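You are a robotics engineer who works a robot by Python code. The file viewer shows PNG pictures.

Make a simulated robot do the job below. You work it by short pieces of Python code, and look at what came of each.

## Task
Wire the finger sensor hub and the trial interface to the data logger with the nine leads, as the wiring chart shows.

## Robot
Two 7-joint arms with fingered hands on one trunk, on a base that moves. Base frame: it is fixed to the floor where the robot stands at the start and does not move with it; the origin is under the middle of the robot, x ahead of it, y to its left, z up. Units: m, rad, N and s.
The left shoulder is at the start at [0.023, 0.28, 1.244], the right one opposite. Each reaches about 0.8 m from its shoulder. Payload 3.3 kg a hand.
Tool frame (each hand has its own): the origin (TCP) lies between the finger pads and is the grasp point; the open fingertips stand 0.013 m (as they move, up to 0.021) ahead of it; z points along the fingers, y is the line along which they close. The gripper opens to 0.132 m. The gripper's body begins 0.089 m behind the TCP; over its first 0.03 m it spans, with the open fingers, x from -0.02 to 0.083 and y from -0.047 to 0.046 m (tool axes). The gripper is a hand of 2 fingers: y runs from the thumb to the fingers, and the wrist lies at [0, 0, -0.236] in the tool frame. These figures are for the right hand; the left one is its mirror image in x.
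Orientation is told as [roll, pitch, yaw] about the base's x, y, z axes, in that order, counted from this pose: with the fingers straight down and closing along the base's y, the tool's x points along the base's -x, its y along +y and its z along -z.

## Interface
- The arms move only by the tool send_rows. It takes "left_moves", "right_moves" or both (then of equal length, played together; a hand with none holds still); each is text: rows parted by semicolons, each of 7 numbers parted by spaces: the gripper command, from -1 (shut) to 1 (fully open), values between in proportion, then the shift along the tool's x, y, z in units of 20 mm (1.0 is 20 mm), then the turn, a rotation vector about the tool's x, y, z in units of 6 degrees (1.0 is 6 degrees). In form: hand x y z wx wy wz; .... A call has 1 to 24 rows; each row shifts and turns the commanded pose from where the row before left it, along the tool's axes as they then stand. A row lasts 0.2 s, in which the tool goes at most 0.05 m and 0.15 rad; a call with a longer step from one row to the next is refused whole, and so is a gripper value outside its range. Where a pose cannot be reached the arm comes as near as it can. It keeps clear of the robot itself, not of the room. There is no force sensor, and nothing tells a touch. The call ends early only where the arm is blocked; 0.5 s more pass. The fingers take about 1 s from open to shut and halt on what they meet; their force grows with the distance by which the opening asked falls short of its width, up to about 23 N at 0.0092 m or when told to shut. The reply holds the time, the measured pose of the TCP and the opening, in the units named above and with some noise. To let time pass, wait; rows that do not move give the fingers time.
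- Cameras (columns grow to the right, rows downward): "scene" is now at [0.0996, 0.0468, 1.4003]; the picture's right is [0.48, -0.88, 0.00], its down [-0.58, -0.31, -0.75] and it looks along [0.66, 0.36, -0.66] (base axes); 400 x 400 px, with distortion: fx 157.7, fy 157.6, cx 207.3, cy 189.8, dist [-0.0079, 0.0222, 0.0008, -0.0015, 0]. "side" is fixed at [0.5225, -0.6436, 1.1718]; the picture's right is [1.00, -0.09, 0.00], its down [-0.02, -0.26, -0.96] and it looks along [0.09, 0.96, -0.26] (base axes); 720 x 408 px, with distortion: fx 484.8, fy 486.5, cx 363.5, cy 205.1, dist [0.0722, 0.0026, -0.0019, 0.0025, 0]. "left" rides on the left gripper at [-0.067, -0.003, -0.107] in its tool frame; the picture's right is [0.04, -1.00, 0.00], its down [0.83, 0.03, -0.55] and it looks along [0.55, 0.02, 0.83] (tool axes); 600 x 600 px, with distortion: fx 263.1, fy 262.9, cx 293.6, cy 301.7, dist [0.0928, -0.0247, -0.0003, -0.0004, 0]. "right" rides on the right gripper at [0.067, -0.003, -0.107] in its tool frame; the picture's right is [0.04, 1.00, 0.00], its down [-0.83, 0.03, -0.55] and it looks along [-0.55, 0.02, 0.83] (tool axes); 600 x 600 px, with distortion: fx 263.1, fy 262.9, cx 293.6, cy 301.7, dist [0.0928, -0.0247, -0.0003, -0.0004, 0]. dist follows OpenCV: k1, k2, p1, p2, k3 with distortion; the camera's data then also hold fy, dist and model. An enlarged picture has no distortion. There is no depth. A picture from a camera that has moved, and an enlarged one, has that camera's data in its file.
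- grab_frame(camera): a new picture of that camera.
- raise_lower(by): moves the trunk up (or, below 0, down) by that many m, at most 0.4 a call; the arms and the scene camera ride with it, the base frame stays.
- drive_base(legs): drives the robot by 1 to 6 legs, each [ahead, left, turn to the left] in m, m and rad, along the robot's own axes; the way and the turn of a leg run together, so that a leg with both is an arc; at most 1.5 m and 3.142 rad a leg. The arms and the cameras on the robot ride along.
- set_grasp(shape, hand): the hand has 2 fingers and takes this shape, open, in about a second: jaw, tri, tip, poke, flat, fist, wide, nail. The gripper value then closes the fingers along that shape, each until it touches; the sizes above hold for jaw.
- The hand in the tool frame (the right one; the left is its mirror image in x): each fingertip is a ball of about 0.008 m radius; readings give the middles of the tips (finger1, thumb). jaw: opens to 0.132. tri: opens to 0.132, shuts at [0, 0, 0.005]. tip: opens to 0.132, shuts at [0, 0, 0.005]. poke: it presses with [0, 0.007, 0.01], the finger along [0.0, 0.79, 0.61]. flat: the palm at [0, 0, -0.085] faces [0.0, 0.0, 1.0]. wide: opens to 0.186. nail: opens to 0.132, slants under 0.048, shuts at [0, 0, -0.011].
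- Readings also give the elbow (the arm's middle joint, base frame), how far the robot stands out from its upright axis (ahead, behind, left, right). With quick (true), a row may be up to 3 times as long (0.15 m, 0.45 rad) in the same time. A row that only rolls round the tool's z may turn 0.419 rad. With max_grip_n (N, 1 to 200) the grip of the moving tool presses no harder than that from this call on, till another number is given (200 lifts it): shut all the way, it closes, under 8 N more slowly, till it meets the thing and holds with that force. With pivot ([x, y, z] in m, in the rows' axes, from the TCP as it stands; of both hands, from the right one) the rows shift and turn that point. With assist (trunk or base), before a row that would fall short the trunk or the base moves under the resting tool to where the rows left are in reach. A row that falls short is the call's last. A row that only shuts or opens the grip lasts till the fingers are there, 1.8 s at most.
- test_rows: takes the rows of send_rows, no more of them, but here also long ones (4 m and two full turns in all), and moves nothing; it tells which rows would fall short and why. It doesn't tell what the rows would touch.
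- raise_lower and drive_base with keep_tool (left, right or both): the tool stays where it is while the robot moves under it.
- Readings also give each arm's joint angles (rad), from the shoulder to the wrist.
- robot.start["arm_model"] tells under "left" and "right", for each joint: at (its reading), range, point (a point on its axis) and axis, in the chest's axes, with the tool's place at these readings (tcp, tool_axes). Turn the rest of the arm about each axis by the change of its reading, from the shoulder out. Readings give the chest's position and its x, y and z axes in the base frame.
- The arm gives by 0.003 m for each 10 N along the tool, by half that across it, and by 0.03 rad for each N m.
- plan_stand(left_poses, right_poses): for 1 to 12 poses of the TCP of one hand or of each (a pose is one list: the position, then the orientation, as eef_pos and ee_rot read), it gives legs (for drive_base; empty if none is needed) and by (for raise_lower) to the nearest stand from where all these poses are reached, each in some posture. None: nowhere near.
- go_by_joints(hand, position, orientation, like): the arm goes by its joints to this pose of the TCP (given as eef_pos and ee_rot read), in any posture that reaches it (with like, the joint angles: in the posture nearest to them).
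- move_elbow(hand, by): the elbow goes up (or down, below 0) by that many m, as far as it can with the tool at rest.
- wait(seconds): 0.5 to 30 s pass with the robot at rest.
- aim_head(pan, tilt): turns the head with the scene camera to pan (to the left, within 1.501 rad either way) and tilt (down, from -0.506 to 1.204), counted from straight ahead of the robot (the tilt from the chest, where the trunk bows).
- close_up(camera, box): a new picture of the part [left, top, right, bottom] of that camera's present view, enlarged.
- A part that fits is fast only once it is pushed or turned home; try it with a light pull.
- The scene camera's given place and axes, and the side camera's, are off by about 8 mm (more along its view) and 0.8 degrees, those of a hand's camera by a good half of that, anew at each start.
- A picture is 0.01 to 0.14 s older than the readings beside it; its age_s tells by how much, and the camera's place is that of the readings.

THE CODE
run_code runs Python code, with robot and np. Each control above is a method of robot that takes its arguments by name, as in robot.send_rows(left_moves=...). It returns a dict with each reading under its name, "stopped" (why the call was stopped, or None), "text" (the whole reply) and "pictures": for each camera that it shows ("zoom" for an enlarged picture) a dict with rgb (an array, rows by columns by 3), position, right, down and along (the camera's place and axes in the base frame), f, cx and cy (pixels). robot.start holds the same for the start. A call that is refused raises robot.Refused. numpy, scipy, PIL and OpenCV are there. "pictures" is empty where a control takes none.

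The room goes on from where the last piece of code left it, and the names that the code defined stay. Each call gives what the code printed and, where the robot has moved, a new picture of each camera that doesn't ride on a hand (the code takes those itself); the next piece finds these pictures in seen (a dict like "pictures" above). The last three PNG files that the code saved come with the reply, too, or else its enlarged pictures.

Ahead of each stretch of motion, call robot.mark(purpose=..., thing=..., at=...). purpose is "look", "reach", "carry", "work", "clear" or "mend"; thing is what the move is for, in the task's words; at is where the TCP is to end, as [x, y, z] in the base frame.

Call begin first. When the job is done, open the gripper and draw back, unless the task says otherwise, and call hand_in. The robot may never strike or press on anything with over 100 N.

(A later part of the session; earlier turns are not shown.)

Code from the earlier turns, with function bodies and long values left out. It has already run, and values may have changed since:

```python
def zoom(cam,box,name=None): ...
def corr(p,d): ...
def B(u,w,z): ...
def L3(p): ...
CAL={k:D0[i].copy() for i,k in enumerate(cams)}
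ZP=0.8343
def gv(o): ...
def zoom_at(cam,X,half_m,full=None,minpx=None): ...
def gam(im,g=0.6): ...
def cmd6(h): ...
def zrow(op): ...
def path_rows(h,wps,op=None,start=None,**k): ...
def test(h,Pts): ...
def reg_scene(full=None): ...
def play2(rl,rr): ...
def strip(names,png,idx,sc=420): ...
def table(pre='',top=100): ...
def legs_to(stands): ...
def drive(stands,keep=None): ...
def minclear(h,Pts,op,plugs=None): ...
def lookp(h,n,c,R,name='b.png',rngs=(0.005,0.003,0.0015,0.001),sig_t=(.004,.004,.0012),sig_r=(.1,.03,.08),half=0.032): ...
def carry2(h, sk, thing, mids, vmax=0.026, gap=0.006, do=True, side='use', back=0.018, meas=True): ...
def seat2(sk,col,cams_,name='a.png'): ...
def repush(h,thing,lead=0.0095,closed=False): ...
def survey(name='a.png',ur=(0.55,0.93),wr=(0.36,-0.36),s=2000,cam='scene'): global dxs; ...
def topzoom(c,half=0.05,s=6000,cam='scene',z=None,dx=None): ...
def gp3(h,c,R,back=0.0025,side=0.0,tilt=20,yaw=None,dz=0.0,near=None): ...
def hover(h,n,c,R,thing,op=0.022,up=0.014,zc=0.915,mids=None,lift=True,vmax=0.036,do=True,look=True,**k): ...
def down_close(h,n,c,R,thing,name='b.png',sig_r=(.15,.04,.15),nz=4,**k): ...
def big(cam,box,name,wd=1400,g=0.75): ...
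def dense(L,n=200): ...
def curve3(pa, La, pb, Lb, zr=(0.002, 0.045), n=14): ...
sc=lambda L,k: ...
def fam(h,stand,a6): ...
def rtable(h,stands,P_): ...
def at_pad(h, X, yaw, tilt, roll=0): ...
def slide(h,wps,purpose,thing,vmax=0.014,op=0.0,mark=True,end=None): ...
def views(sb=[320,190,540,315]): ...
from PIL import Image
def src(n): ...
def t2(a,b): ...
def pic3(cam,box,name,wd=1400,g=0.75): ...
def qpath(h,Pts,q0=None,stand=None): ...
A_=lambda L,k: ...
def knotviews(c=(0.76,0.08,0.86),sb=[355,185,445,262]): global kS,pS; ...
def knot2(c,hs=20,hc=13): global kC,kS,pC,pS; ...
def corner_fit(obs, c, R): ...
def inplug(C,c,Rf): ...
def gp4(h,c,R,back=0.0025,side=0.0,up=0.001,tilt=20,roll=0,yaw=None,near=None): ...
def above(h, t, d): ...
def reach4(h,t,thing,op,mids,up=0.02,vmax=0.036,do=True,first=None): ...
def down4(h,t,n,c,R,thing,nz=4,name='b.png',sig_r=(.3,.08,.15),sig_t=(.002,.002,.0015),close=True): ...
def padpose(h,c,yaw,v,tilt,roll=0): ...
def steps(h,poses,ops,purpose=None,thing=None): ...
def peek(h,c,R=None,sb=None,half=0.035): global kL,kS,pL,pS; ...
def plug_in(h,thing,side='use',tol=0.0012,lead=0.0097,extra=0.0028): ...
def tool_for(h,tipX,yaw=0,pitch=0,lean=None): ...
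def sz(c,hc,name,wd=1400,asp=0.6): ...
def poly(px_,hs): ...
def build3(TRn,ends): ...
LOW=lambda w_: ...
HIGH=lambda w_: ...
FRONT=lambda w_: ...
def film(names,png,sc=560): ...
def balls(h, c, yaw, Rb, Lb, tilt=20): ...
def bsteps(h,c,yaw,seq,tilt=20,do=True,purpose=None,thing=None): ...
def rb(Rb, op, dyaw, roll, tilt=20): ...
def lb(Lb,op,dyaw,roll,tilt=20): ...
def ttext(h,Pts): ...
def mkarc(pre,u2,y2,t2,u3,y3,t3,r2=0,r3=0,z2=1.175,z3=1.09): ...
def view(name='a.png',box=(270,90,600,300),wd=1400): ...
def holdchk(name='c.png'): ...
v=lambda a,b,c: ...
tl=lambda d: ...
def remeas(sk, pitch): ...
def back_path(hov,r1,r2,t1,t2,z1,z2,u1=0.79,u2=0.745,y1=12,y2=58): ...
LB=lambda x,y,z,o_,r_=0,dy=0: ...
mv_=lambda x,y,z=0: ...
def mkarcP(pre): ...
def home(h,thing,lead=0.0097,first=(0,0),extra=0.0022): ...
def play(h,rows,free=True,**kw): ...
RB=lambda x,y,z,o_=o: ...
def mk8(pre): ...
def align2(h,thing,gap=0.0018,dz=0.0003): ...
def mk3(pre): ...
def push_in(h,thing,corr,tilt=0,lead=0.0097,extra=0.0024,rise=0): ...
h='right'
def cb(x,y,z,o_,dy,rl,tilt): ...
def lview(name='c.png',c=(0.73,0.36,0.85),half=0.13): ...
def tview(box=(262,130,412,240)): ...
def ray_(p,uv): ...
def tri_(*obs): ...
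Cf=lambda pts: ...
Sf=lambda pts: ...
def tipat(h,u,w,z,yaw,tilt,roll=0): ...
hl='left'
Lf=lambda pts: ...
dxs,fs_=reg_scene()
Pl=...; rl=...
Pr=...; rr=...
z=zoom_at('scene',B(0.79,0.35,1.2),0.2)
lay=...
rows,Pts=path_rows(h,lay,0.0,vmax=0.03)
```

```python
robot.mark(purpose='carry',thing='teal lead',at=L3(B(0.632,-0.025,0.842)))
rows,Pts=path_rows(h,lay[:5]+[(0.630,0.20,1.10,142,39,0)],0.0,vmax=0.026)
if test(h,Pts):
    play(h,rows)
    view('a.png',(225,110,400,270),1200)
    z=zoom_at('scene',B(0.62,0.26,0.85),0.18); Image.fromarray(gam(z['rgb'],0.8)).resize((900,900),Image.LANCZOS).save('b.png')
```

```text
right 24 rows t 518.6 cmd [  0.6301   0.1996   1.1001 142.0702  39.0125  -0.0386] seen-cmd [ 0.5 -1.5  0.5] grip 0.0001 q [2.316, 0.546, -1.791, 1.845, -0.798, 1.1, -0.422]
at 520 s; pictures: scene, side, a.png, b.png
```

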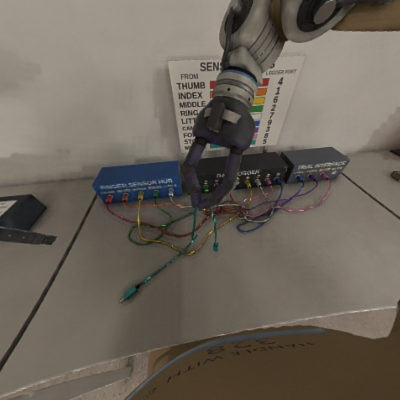

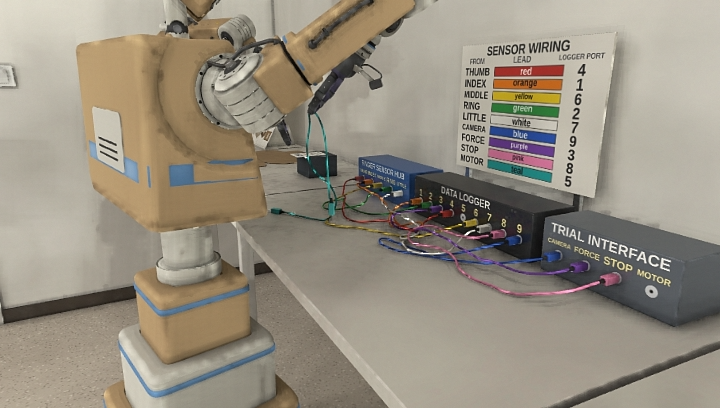

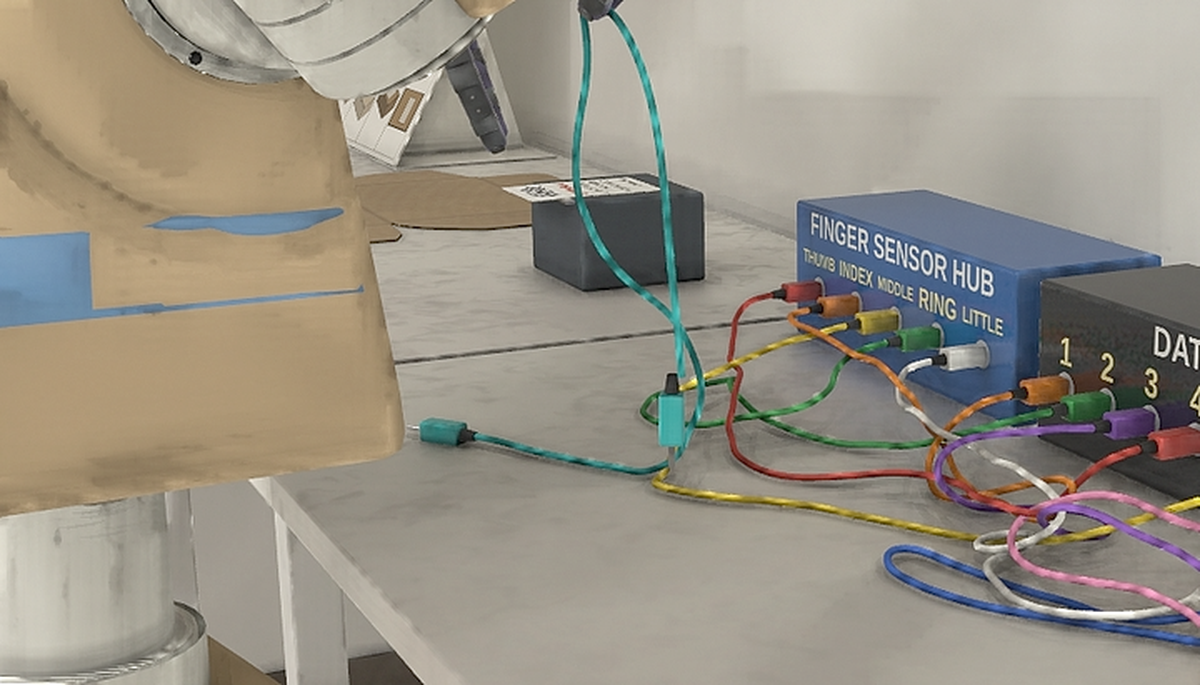

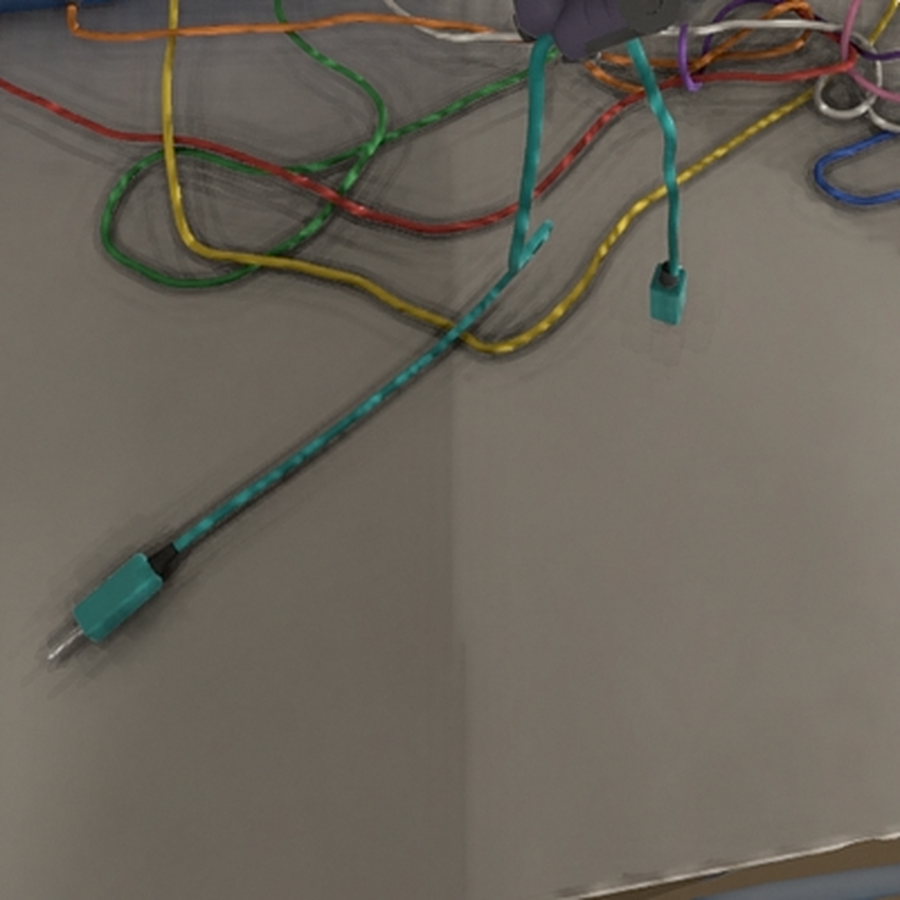

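```python
lay2=[(0.668,0.168,1.078,143,37,0),(0.672,0.145,1.05,144,35,0),(0.635,0.07,0.965,148,28,0),(0.60,0.0,0.885,152,23,0),(0.592,-0.02,0.845,153,21,0)]
rows,Pts=path_rows(h,lay2,0.0,vmax=0.026); print(len(rows),test(h,Pts)); qpath(h,Pts[::3])
for u,w in [(0.688,0.11),(0.68,0.09)]:
    for yw in (45,60,80):
        r_,P_=path_rows(h,[(u,w,0.88,yw,22,0),(u,w,0.836,yw,22,0)],0.0,vmax=0.05); t_=ttext(h,P_)
        print(u,w,yw,'OK' if 'every row is in reach' in t_ else t_[:150])
```

```text
16 True
[  0.63    0.2     1.1   142.07   39.013  -0.039] e 0.0 q [ 2.24  0.53 -1.68  1.81 -0.94  1.07 -0.49] m 0.52 elbow [ 0.67 -0.13  1.3 ]
[  0.669   0.163   1.073 143.201  36.583   0.   ] e 0.0 q [ 2.27  0.55 -1.84  1.73 -1.06  1.1  -0.78] m 0.4 elbow [ 0.67 -0.13  1.3 ]
[  0.662   0.116   1.017 145.477  32.23    0.   ] e 0.0 q [ 2.21  0.68 -1.85  1.93 -1.12  0.94 -0.87] m 0.35 elbow [ 0.67 -0.17  1.27]
[  0.635   0.07    0.965 148.006  27.991   0.   ] e 0.0 q [ 2.13  0.83 -1.83  2.18 -1.16  0.76 -0.88] m 0.31 elbow [ 0.66 -0.21  1.24]
[  0.61    0.022   0.914 150.772  24.639   0.   ] e 0.0 q [ 2.04  0.98 -1.86  2.37 -1.21  0.58 -0.96] m 0.15 elbow [ 0.65 -0.24  1.21]
[  0.593  -0.017   0.853 152.853  21.372   0.   ] e 0.0 q [ 1.87  1.1  -1.91  2.45 -1.25  0.33 -1.1 ] m 0.06 elbow [ 0.64 -0.26  1.17]
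0.688 0.11 45 right hand would fall short: row 11, 12, 13, 14, 15 (row 11: joint 4 at its end (1 is at the shoulder); short by 0.007 m and 0.052 rad; another postur
0.688 0.11 60 OK
0.688 0.11 80 OK
0.68 0.09 45 right hand would fall short: row 10, 11, 12, 13, 14, 15 (row 10: joint 4 at its end (1 is at the shoulder); short by 0.006 m and 0.052 rad; the last p
0.68 0.09 60 right hand would fall short: row 10, 11, 12 (row 10: joint 4 at its end (1 is at the shoulder); short by 0.017 m and 0.087 rad; another posture of the
0.68 0.09 80 OK
at 525 s; pictures: scene, side
```

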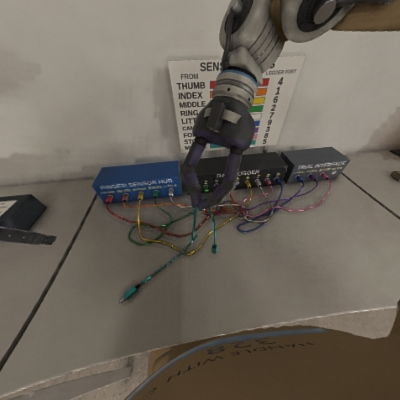

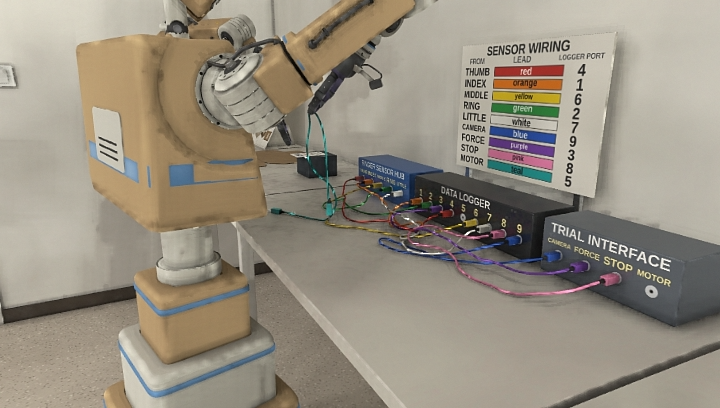

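```python
dxs,fs_=reg_scene(); pS,kS=pic3('side',[225,110,400,270],'a.png',1200)
z=zoom_at('scene',B(0.62,0.26,0.85),0.18,fs_); pC=corr(corr(z,CAL['c']),dxs); kC=z['rgb'].shape[1]/900
A_=tri_((pS,kS,(671,375)),(pC,kC,(671,265)))[0]; off=A_-cmd6(h)[:3]; print(A_,off)
ta=np.array([0.70,0.14])-off[:2]
lay2=[(ta[0]-0.004,ta[1]+0.008,1.078,143,37,0),(ta[0],ta[1]-0.012,1.055,144,35,0),(0.645,0.055,0.965,149,28,0),(0.622,-0.05,0.885,155,23,0),(0.616,-0.085,0.845,157,22,0)]
rows,Pts=path_rows(h,lay2,0.0,vmax=0.026); print(len(rows),test(h,Pts)); qpath(h,Pts[::3]);
```

```text
scene reg 1 [ 0.1  0.3 -0.1 -0.8  0.4  0.7]
[0.6522 0.1667 0.9121] [ 0.0221 -0.0329 -0.188 ]
18 True
[  0.63    0.2     1.1   142.07   39.013  -0.039] e 0.0 q [ 2.24  0.53 -1.68  1.81 -0.94  1.07 -0.49] m 0.52 elbow [ 0.67 -0.13  1.3 ]
[  0.676   0.176   1.072 143.265  36.441   0.   ] e 0.0 q [ 2.26  0.5  -1.85  1.68 -1.05  1.11 -0.78] m 0.42 elbow [ 0.67 -0.12  1.3 ]
[  0.669   0.124   1.021 145.734  32.204   0.   ] e 0.0 q [ 2.22  0.64 -1.87  1.88 -1.11  0.96 -0.89] m 0.35 elbow [ 0.67 -0.16  1.28]
[  0.649   0.069   0.976 148.314  28.77    0.   ] e 0.0 q [ 2.17  0.81 -1.88  2.1  -1.18  0.82 -0.96] m 0.29 elbow [ 0.66 -0.2   1.25]
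[  0.634   0.011   0.932 151.446  25.664   0.   ] e 0.0 q [ 2.13  0.98 -1.93  2.24 -1.26  0.68 -1.12] m 0.21 elbow [ 0.64 -0.24  1.23]
[  0.623  -0.047   0.888 154.823  23.105   0.   ] e 0.0 q [ 2.07  1.15 -2.    2.3  -1.35  0.53 -1.34] m 0.11 elbow [ 0.62 -0.27  1.2 ]
[  0.616  -0.085   0.845 157.     22.      0.   ] e 0.0 q [ 1.93  1.26 -2.    2.27 -1.4   0.37 -1.54] m 0.07 elbow [ 0.6  -0.29  1.17]
at 526 s; pictures: scene, side, a.png
```

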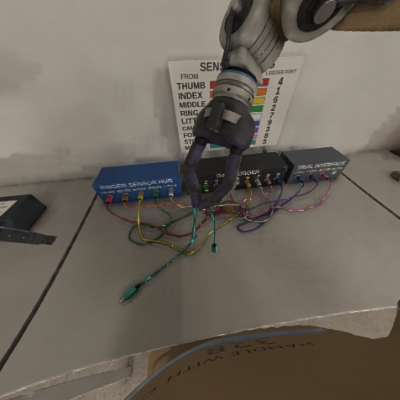

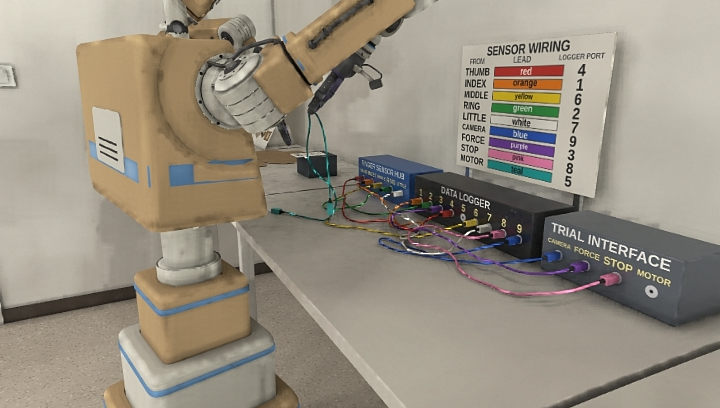

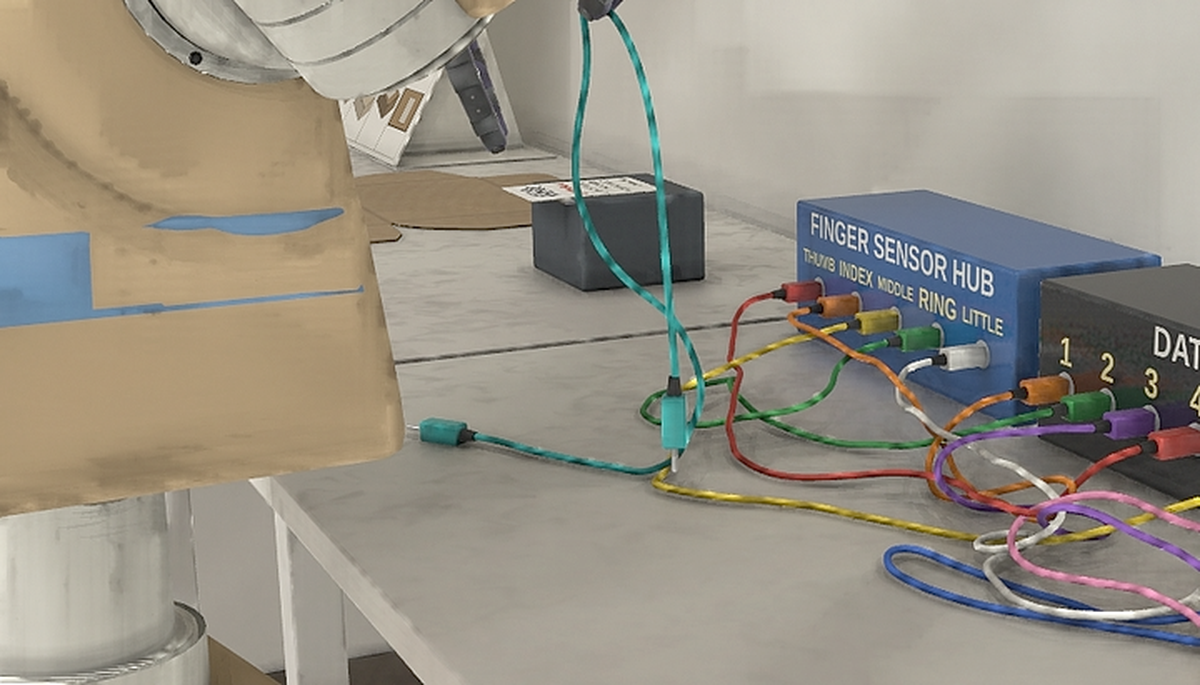

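```python
robot.mark(purpose='carry',thing='teal lead',at=L3(B(*Pts[-1][:3])))
play(h,rows)
survey('a.png',ur=(0.50,0.88),wr=(0.43,-0.22),s=1900); view('b.png',(250,170,470,300),1300)
```

```text
right 18 rows t 530.8 cmd [  0.6161  -0.0845   0.8449 156.9614  21.9615   0.048 ] seen-cmd [ 0.2  1.5 -0.4] grip 0.0001 q [2.197, 1.206, -2.342, 2.285, -1.262, 0.389, -1.525]
scene reg 2 [ 0.1  0.5  0.  -1.3  0.2  0.2]
at 531 s; pictures: scene, side, a.png, b.png
```

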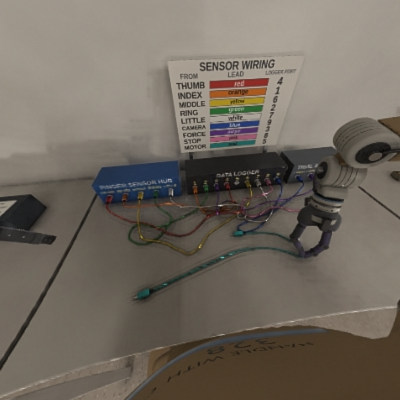

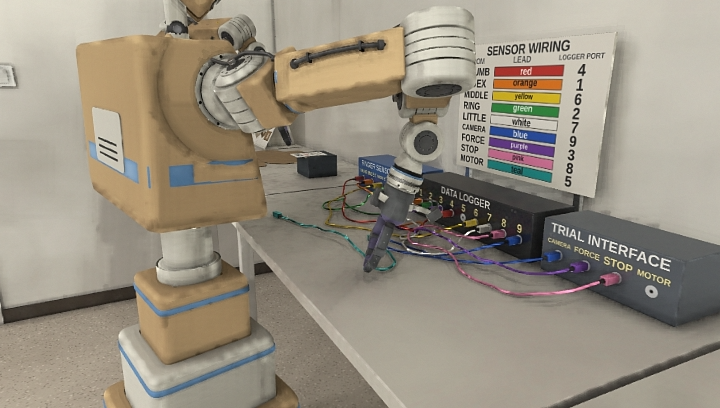

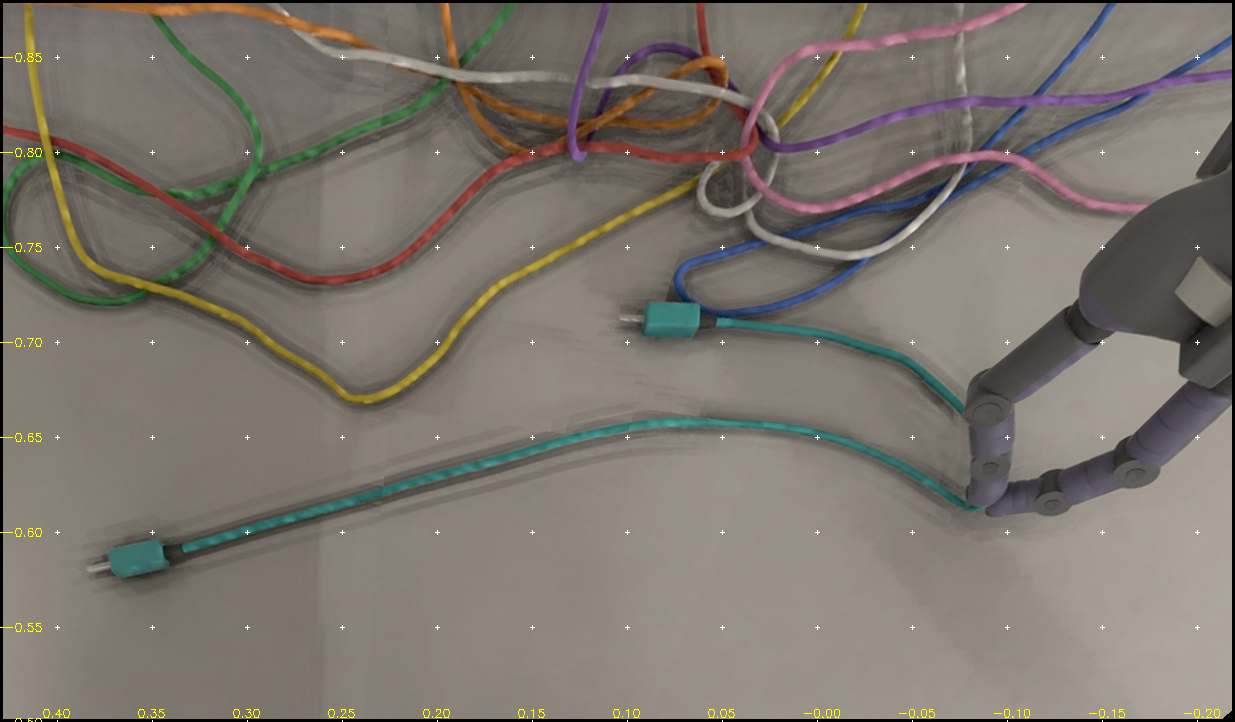

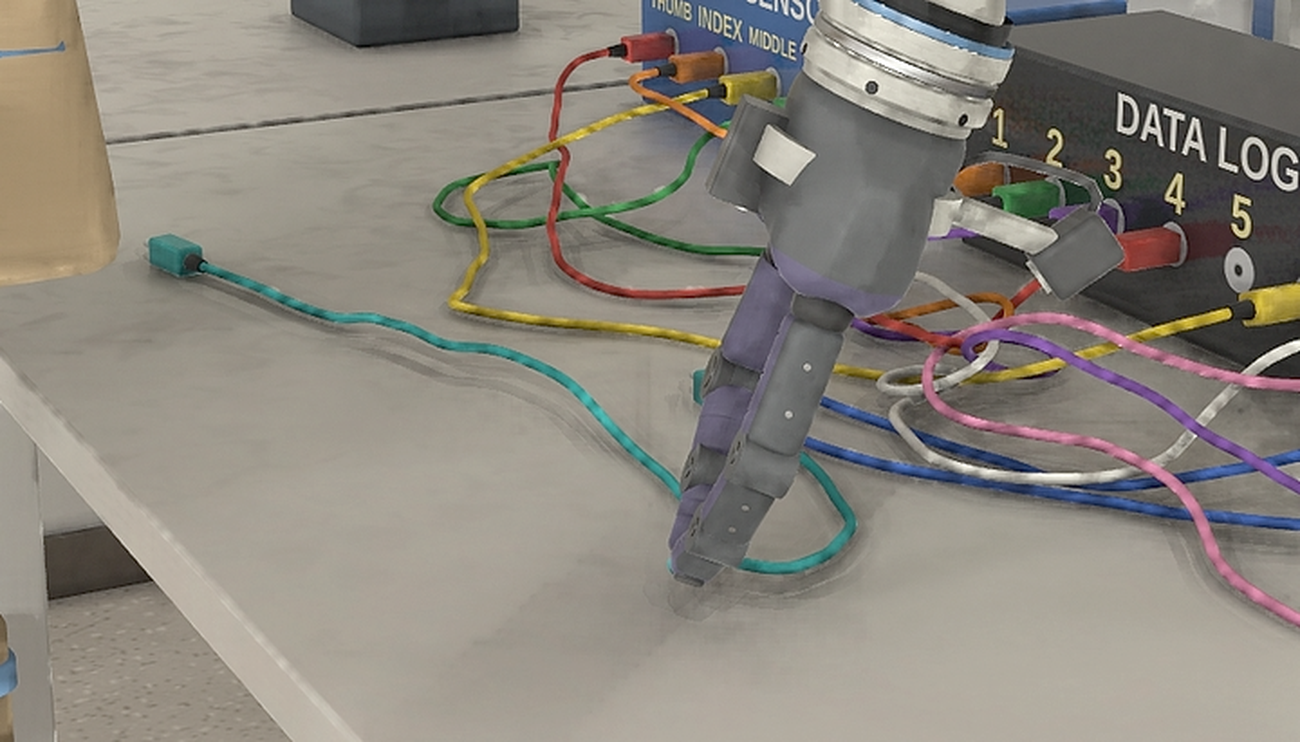

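```python
wp=[(0.626,-0.07,0.878,150,22,0),(0.665,0.0,0.905,122,23,0)]
rows,Pts=path_rows(h,wp,0.022,vmax=0.03,wmax=0.125); rows=[('%.4f '%gv(0.022))+' '.join(x.split()[1:]) for x in rows]
if test(h,Pts):
    robot.mark(purpose='reach',thing='teal lead',at=L3(B(0.711,0.076,0.836)))
    play(h,[zrow(0.022)]+rows)
    survey('a.png',ur=(0.50,0.88),wr=(0.43,-0.22),s=1900)
    z=zoom_at(h,B(0.71,0.075,ZP),0.06); Image.fromarray(gam(z['rgb'],0.7)).resize((900,900),Image.LANCZOS).save('c.png')
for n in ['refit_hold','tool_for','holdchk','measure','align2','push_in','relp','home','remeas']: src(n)
```

```text
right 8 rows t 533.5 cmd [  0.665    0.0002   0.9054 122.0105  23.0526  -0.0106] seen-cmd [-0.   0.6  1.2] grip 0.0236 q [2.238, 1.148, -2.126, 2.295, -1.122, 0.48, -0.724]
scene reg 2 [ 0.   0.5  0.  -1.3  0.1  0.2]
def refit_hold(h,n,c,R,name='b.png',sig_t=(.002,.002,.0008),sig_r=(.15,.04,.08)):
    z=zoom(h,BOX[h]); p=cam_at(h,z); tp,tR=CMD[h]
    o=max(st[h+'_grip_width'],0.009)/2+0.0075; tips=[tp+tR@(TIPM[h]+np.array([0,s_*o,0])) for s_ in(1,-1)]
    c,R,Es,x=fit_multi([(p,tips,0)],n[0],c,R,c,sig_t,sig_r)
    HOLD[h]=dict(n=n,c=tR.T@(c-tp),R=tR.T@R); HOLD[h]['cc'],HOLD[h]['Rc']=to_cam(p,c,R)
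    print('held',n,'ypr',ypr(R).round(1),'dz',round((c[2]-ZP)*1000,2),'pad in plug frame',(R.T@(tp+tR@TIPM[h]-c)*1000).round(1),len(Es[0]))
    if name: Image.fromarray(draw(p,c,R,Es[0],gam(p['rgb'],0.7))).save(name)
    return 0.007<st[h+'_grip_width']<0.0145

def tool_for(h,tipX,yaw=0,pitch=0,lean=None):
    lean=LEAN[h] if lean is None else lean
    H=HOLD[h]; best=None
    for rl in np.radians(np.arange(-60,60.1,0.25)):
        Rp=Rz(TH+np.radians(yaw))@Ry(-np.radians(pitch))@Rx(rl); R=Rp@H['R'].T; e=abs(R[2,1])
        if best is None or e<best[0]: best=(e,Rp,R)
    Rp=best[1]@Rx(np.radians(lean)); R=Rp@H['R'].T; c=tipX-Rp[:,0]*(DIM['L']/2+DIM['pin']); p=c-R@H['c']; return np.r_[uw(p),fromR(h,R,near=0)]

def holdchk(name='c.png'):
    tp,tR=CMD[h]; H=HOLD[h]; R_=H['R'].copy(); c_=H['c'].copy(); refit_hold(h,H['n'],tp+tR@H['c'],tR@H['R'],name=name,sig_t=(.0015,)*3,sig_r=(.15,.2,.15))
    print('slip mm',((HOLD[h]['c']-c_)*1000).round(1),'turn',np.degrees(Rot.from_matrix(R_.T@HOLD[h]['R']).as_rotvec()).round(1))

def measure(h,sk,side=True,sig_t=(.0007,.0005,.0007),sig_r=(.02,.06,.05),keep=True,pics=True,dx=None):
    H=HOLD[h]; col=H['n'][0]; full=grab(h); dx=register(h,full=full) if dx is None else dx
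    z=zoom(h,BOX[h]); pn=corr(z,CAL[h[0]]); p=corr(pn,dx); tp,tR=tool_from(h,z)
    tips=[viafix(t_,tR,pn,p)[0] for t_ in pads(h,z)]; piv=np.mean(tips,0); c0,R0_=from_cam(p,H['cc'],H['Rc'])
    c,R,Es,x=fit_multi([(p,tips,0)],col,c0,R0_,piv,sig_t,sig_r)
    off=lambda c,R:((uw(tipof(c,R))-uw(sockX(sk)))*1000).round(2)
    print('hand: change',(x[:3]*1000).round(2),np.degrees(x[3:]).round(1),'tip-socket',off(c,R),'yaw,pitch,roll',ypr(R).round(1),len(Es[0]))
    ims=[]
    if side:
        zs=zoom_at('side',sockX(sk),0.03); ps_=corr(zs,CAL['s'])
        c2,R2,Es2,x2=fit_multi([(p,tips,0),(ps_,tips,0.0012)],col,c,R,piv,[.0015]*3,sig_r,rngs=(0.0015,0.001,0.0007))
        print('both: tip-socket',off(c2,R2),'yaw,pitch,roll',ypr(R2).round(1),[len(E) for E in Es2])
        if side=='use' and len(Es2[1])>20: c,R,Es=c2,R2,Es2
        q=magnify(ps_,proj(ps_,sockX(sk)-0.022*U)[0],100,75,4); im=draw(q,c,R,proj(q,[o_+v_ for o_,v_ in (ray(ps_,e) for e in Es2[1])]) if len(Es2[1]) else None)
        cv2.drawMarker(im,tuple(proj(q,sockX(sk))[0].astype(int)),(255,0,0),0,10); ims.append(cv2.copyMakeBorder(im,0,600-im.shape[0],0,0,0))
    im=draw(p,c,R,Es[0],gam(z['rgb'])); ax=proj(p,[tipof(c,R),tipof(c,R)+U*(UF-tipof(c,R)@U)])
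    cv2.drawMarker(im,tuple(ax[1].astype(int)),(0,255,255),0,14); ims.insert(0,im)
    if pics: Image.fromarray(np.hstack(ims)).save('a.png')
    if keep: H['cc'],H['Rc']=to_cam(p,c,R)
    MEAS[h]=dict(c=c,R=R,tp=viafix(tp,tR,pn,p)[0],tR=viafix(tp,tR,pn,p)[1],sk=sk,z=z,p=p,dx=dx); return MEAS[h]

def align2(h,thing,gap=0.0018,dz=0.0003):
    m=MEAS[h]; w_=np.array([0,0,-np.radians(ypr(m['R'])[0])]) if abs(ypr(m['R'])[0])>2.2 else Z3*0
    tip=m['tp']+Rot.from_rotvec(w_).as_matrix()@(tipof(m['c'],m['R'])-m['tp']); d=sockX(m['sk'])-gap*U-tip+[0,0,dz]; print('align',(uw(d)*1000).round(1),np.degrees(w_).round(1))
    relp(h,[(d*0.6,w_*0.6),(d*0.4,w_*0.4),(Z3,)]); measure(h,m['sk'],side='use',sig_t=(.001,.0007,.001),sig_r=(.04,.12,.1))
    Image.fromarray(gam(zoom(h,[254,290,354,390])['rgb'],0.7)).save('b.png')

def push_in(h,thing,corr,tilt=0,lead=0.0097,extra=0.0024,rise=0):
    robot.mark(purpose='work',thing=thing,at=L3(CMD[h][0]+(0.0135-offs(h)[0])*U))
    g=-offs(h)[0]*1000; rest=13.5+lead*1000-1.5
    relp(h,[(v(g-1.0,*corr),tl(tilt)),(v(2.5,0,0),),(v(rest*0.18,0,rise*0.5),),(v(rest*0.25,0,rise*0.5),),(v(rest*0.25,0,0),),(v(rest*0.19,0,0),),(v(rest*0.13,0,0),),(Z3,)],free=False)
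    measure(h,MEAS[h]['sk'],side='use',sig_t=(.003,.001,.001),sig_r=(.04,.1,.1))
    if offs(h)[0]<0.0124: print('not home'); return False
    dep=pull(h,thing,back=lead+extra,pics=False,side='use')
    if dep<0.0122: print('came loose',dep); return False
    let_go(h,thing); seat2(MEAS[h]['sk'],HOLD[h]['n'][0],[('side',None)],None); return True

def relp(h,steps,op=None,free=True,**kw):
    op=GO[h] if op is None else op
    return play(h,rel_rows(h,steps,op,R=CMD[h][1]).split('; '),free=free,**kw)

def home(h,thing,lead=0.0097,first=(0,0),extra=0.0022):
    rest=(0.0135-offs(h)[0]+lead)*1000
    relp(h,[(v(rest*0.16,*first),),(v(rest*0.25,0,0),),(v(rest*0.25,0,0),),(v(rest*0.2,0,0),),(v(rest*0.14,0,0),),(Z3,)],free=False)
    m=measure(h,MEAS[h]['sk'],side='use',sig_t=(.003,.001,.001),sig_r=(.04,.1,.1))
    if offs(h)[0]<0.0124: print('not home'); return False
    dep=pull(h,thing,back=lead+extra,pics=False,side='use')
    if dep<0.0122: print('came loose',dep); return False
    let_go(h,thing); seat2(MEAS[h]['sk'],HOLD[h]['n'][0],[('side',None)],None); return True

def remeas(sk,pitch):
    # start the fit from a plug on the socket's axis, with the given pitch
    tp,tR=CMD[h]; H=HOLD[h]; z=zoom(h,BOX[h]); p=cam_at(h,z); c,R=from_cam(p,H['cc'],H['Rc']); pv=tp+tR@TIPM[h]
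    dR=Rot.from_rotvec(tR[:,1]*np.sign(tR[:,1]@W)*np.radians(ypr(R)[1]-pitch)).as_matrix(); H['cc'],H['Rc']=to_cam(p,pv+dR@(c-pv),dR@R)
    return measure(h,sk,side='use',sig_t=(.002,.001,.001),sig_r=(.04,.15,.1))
at 534 s; pictures: scene, side, a.png, c.png
```

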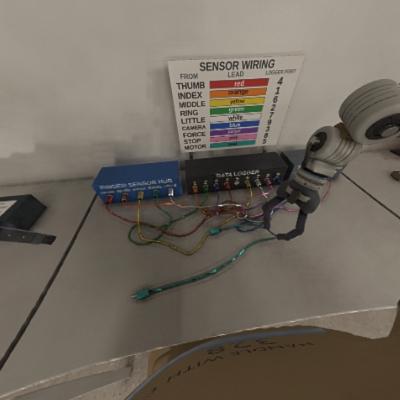

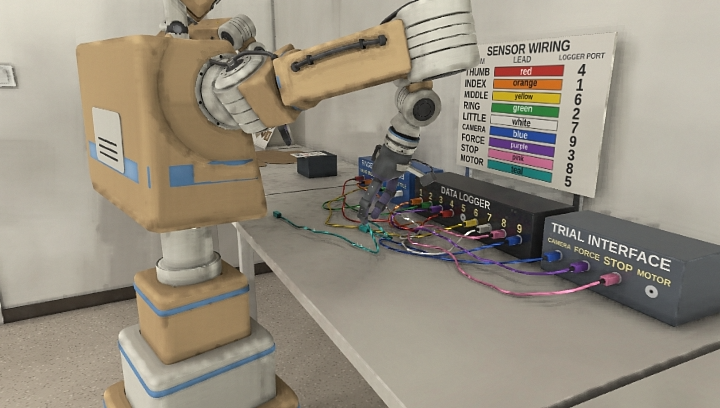

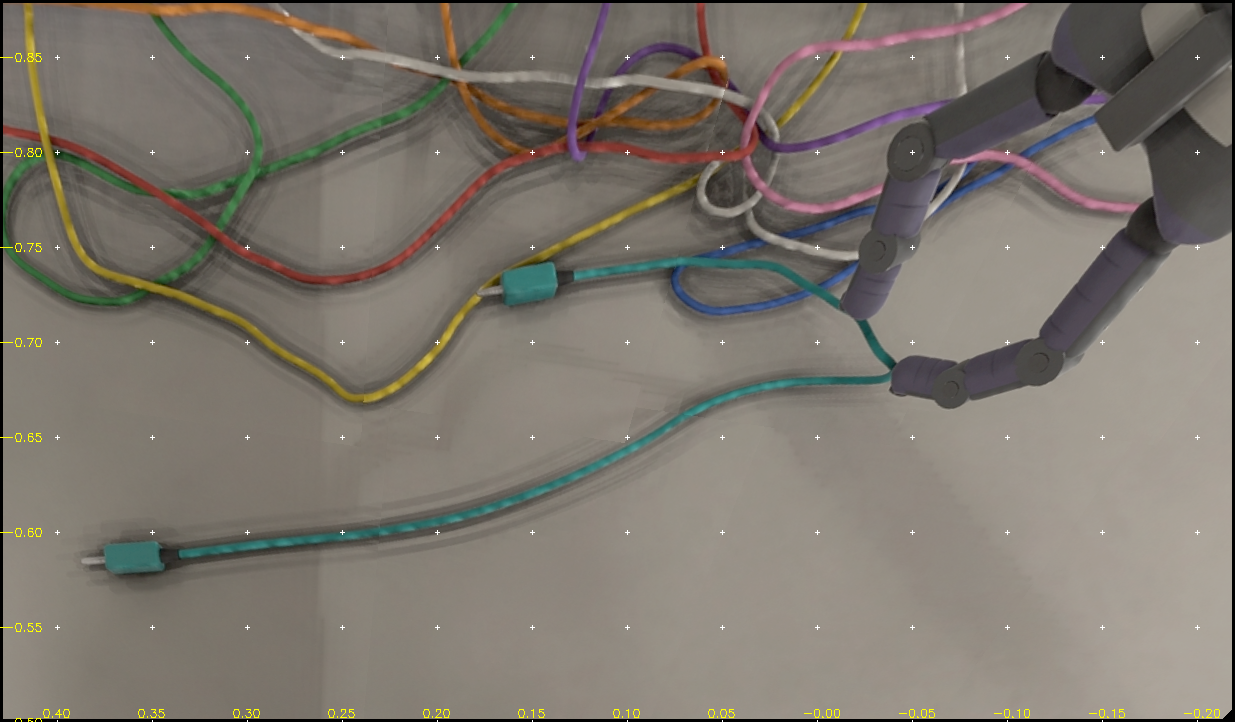

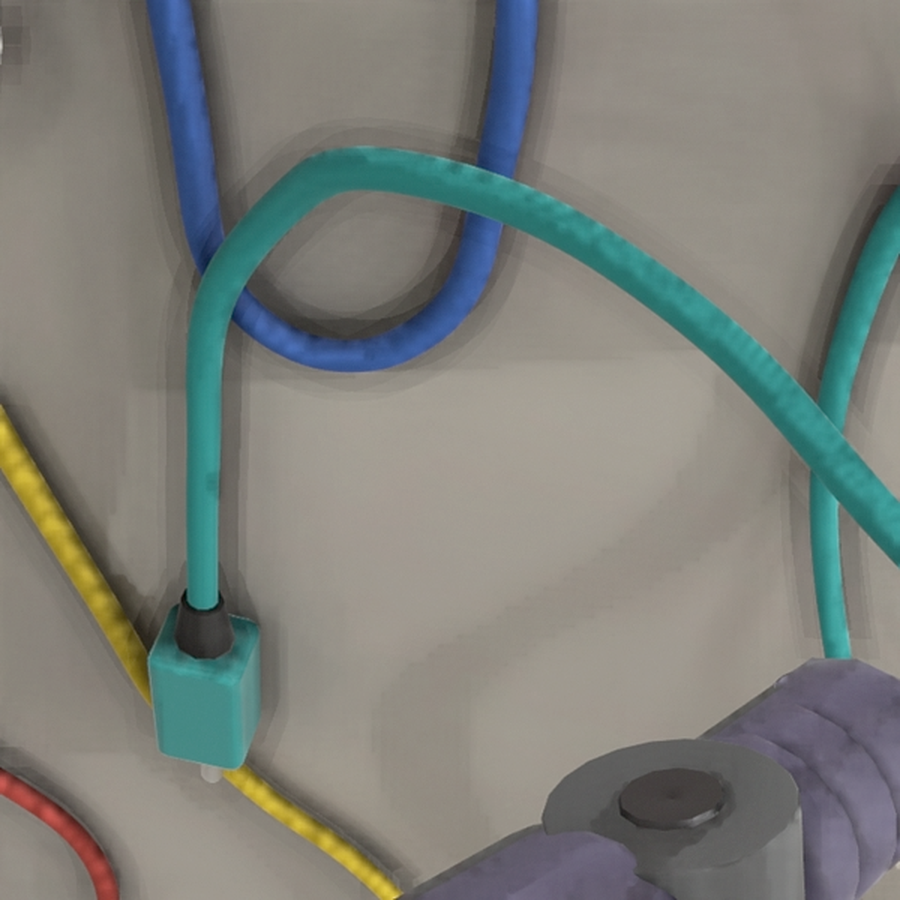

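```python
z=zoom(h,[234,210,414,390]); Image.fromarray(gam(z['rgb'],0.7)).resize((900,900),Image.LANCZOS).save('c.png')
view('a.png',(345,195,405,258),1000)
z=zoom_at('scene',B(0.655,-0.01,0.90),0.05); Image.fromarray(gam(z['rgb'],0.7)).resize((900,900),Image.LANCZOS).save('b.png')
```

```text
at 534 s; pictures: c.png, a.png, b.png
```

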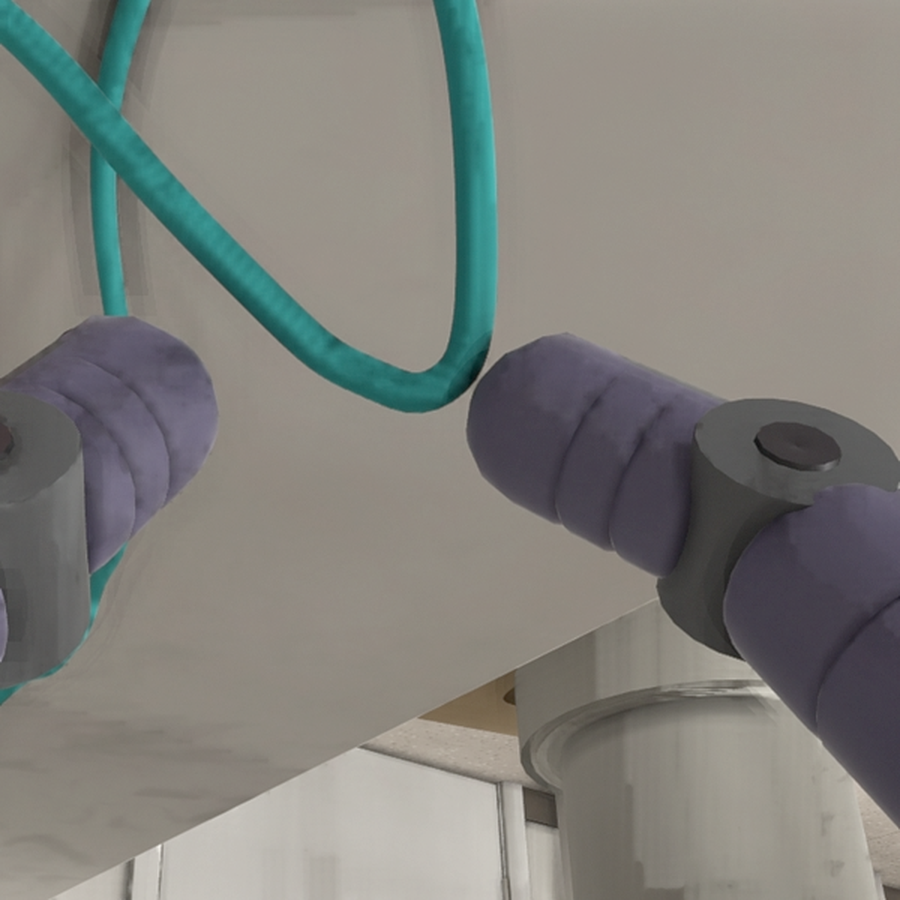

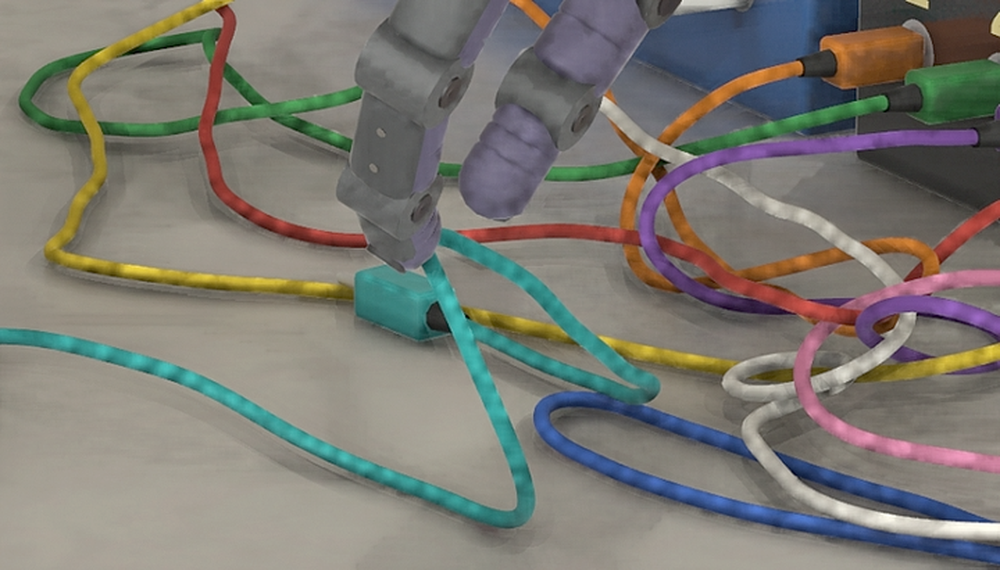

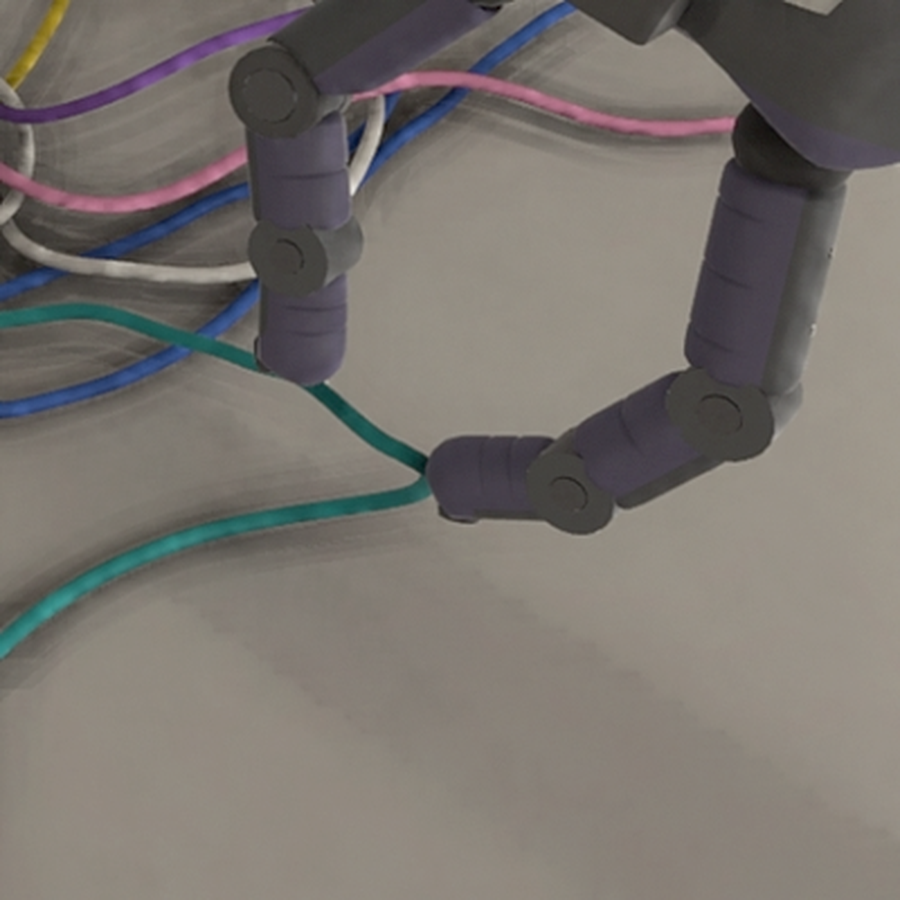

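```python
wp=[(0.668,-0.006,0.935,120,23,0),(0.69,0.03,0.955,110,24,0)]
rows,Pts=path_rows(h,wp,0.022,vmax=0.025,wmax=0.125)
if test(h,Pts):
    robot.mark(purpose='reach',thing='teal lead',at=L3(B(0.731,0.15,0.836)))
    play(h,rows)
    survey('a.png',ur=(0.55,0.85),wr=(0.40,-0.15),s=2300); view('b.png',(320,185,440,270),1200)
    z=zoom_at(h,B(0.72,0.11,ZP),0.08); Image.fromarray(gam(z['rgb'],0.7)).resize((900,900),Image.LANCZOS).save('c.png')
```

```text
right 5 rows t 535.0 cmd [  0.6906   0.0302   0.9552 110.0117  24.0707  -0.0154] seen-cmd [2.  0.7 0.6] grip 0.0236 q [2.297, 1.089, -2.009, 2.243, -1.119, 0.56, -0.438]
scene reg 3 [-0.4  0.6 -0.5 -1.3  0.8 -0.2]
at 535 s; pictures: scene, side, a.png, b.png, c.png
```

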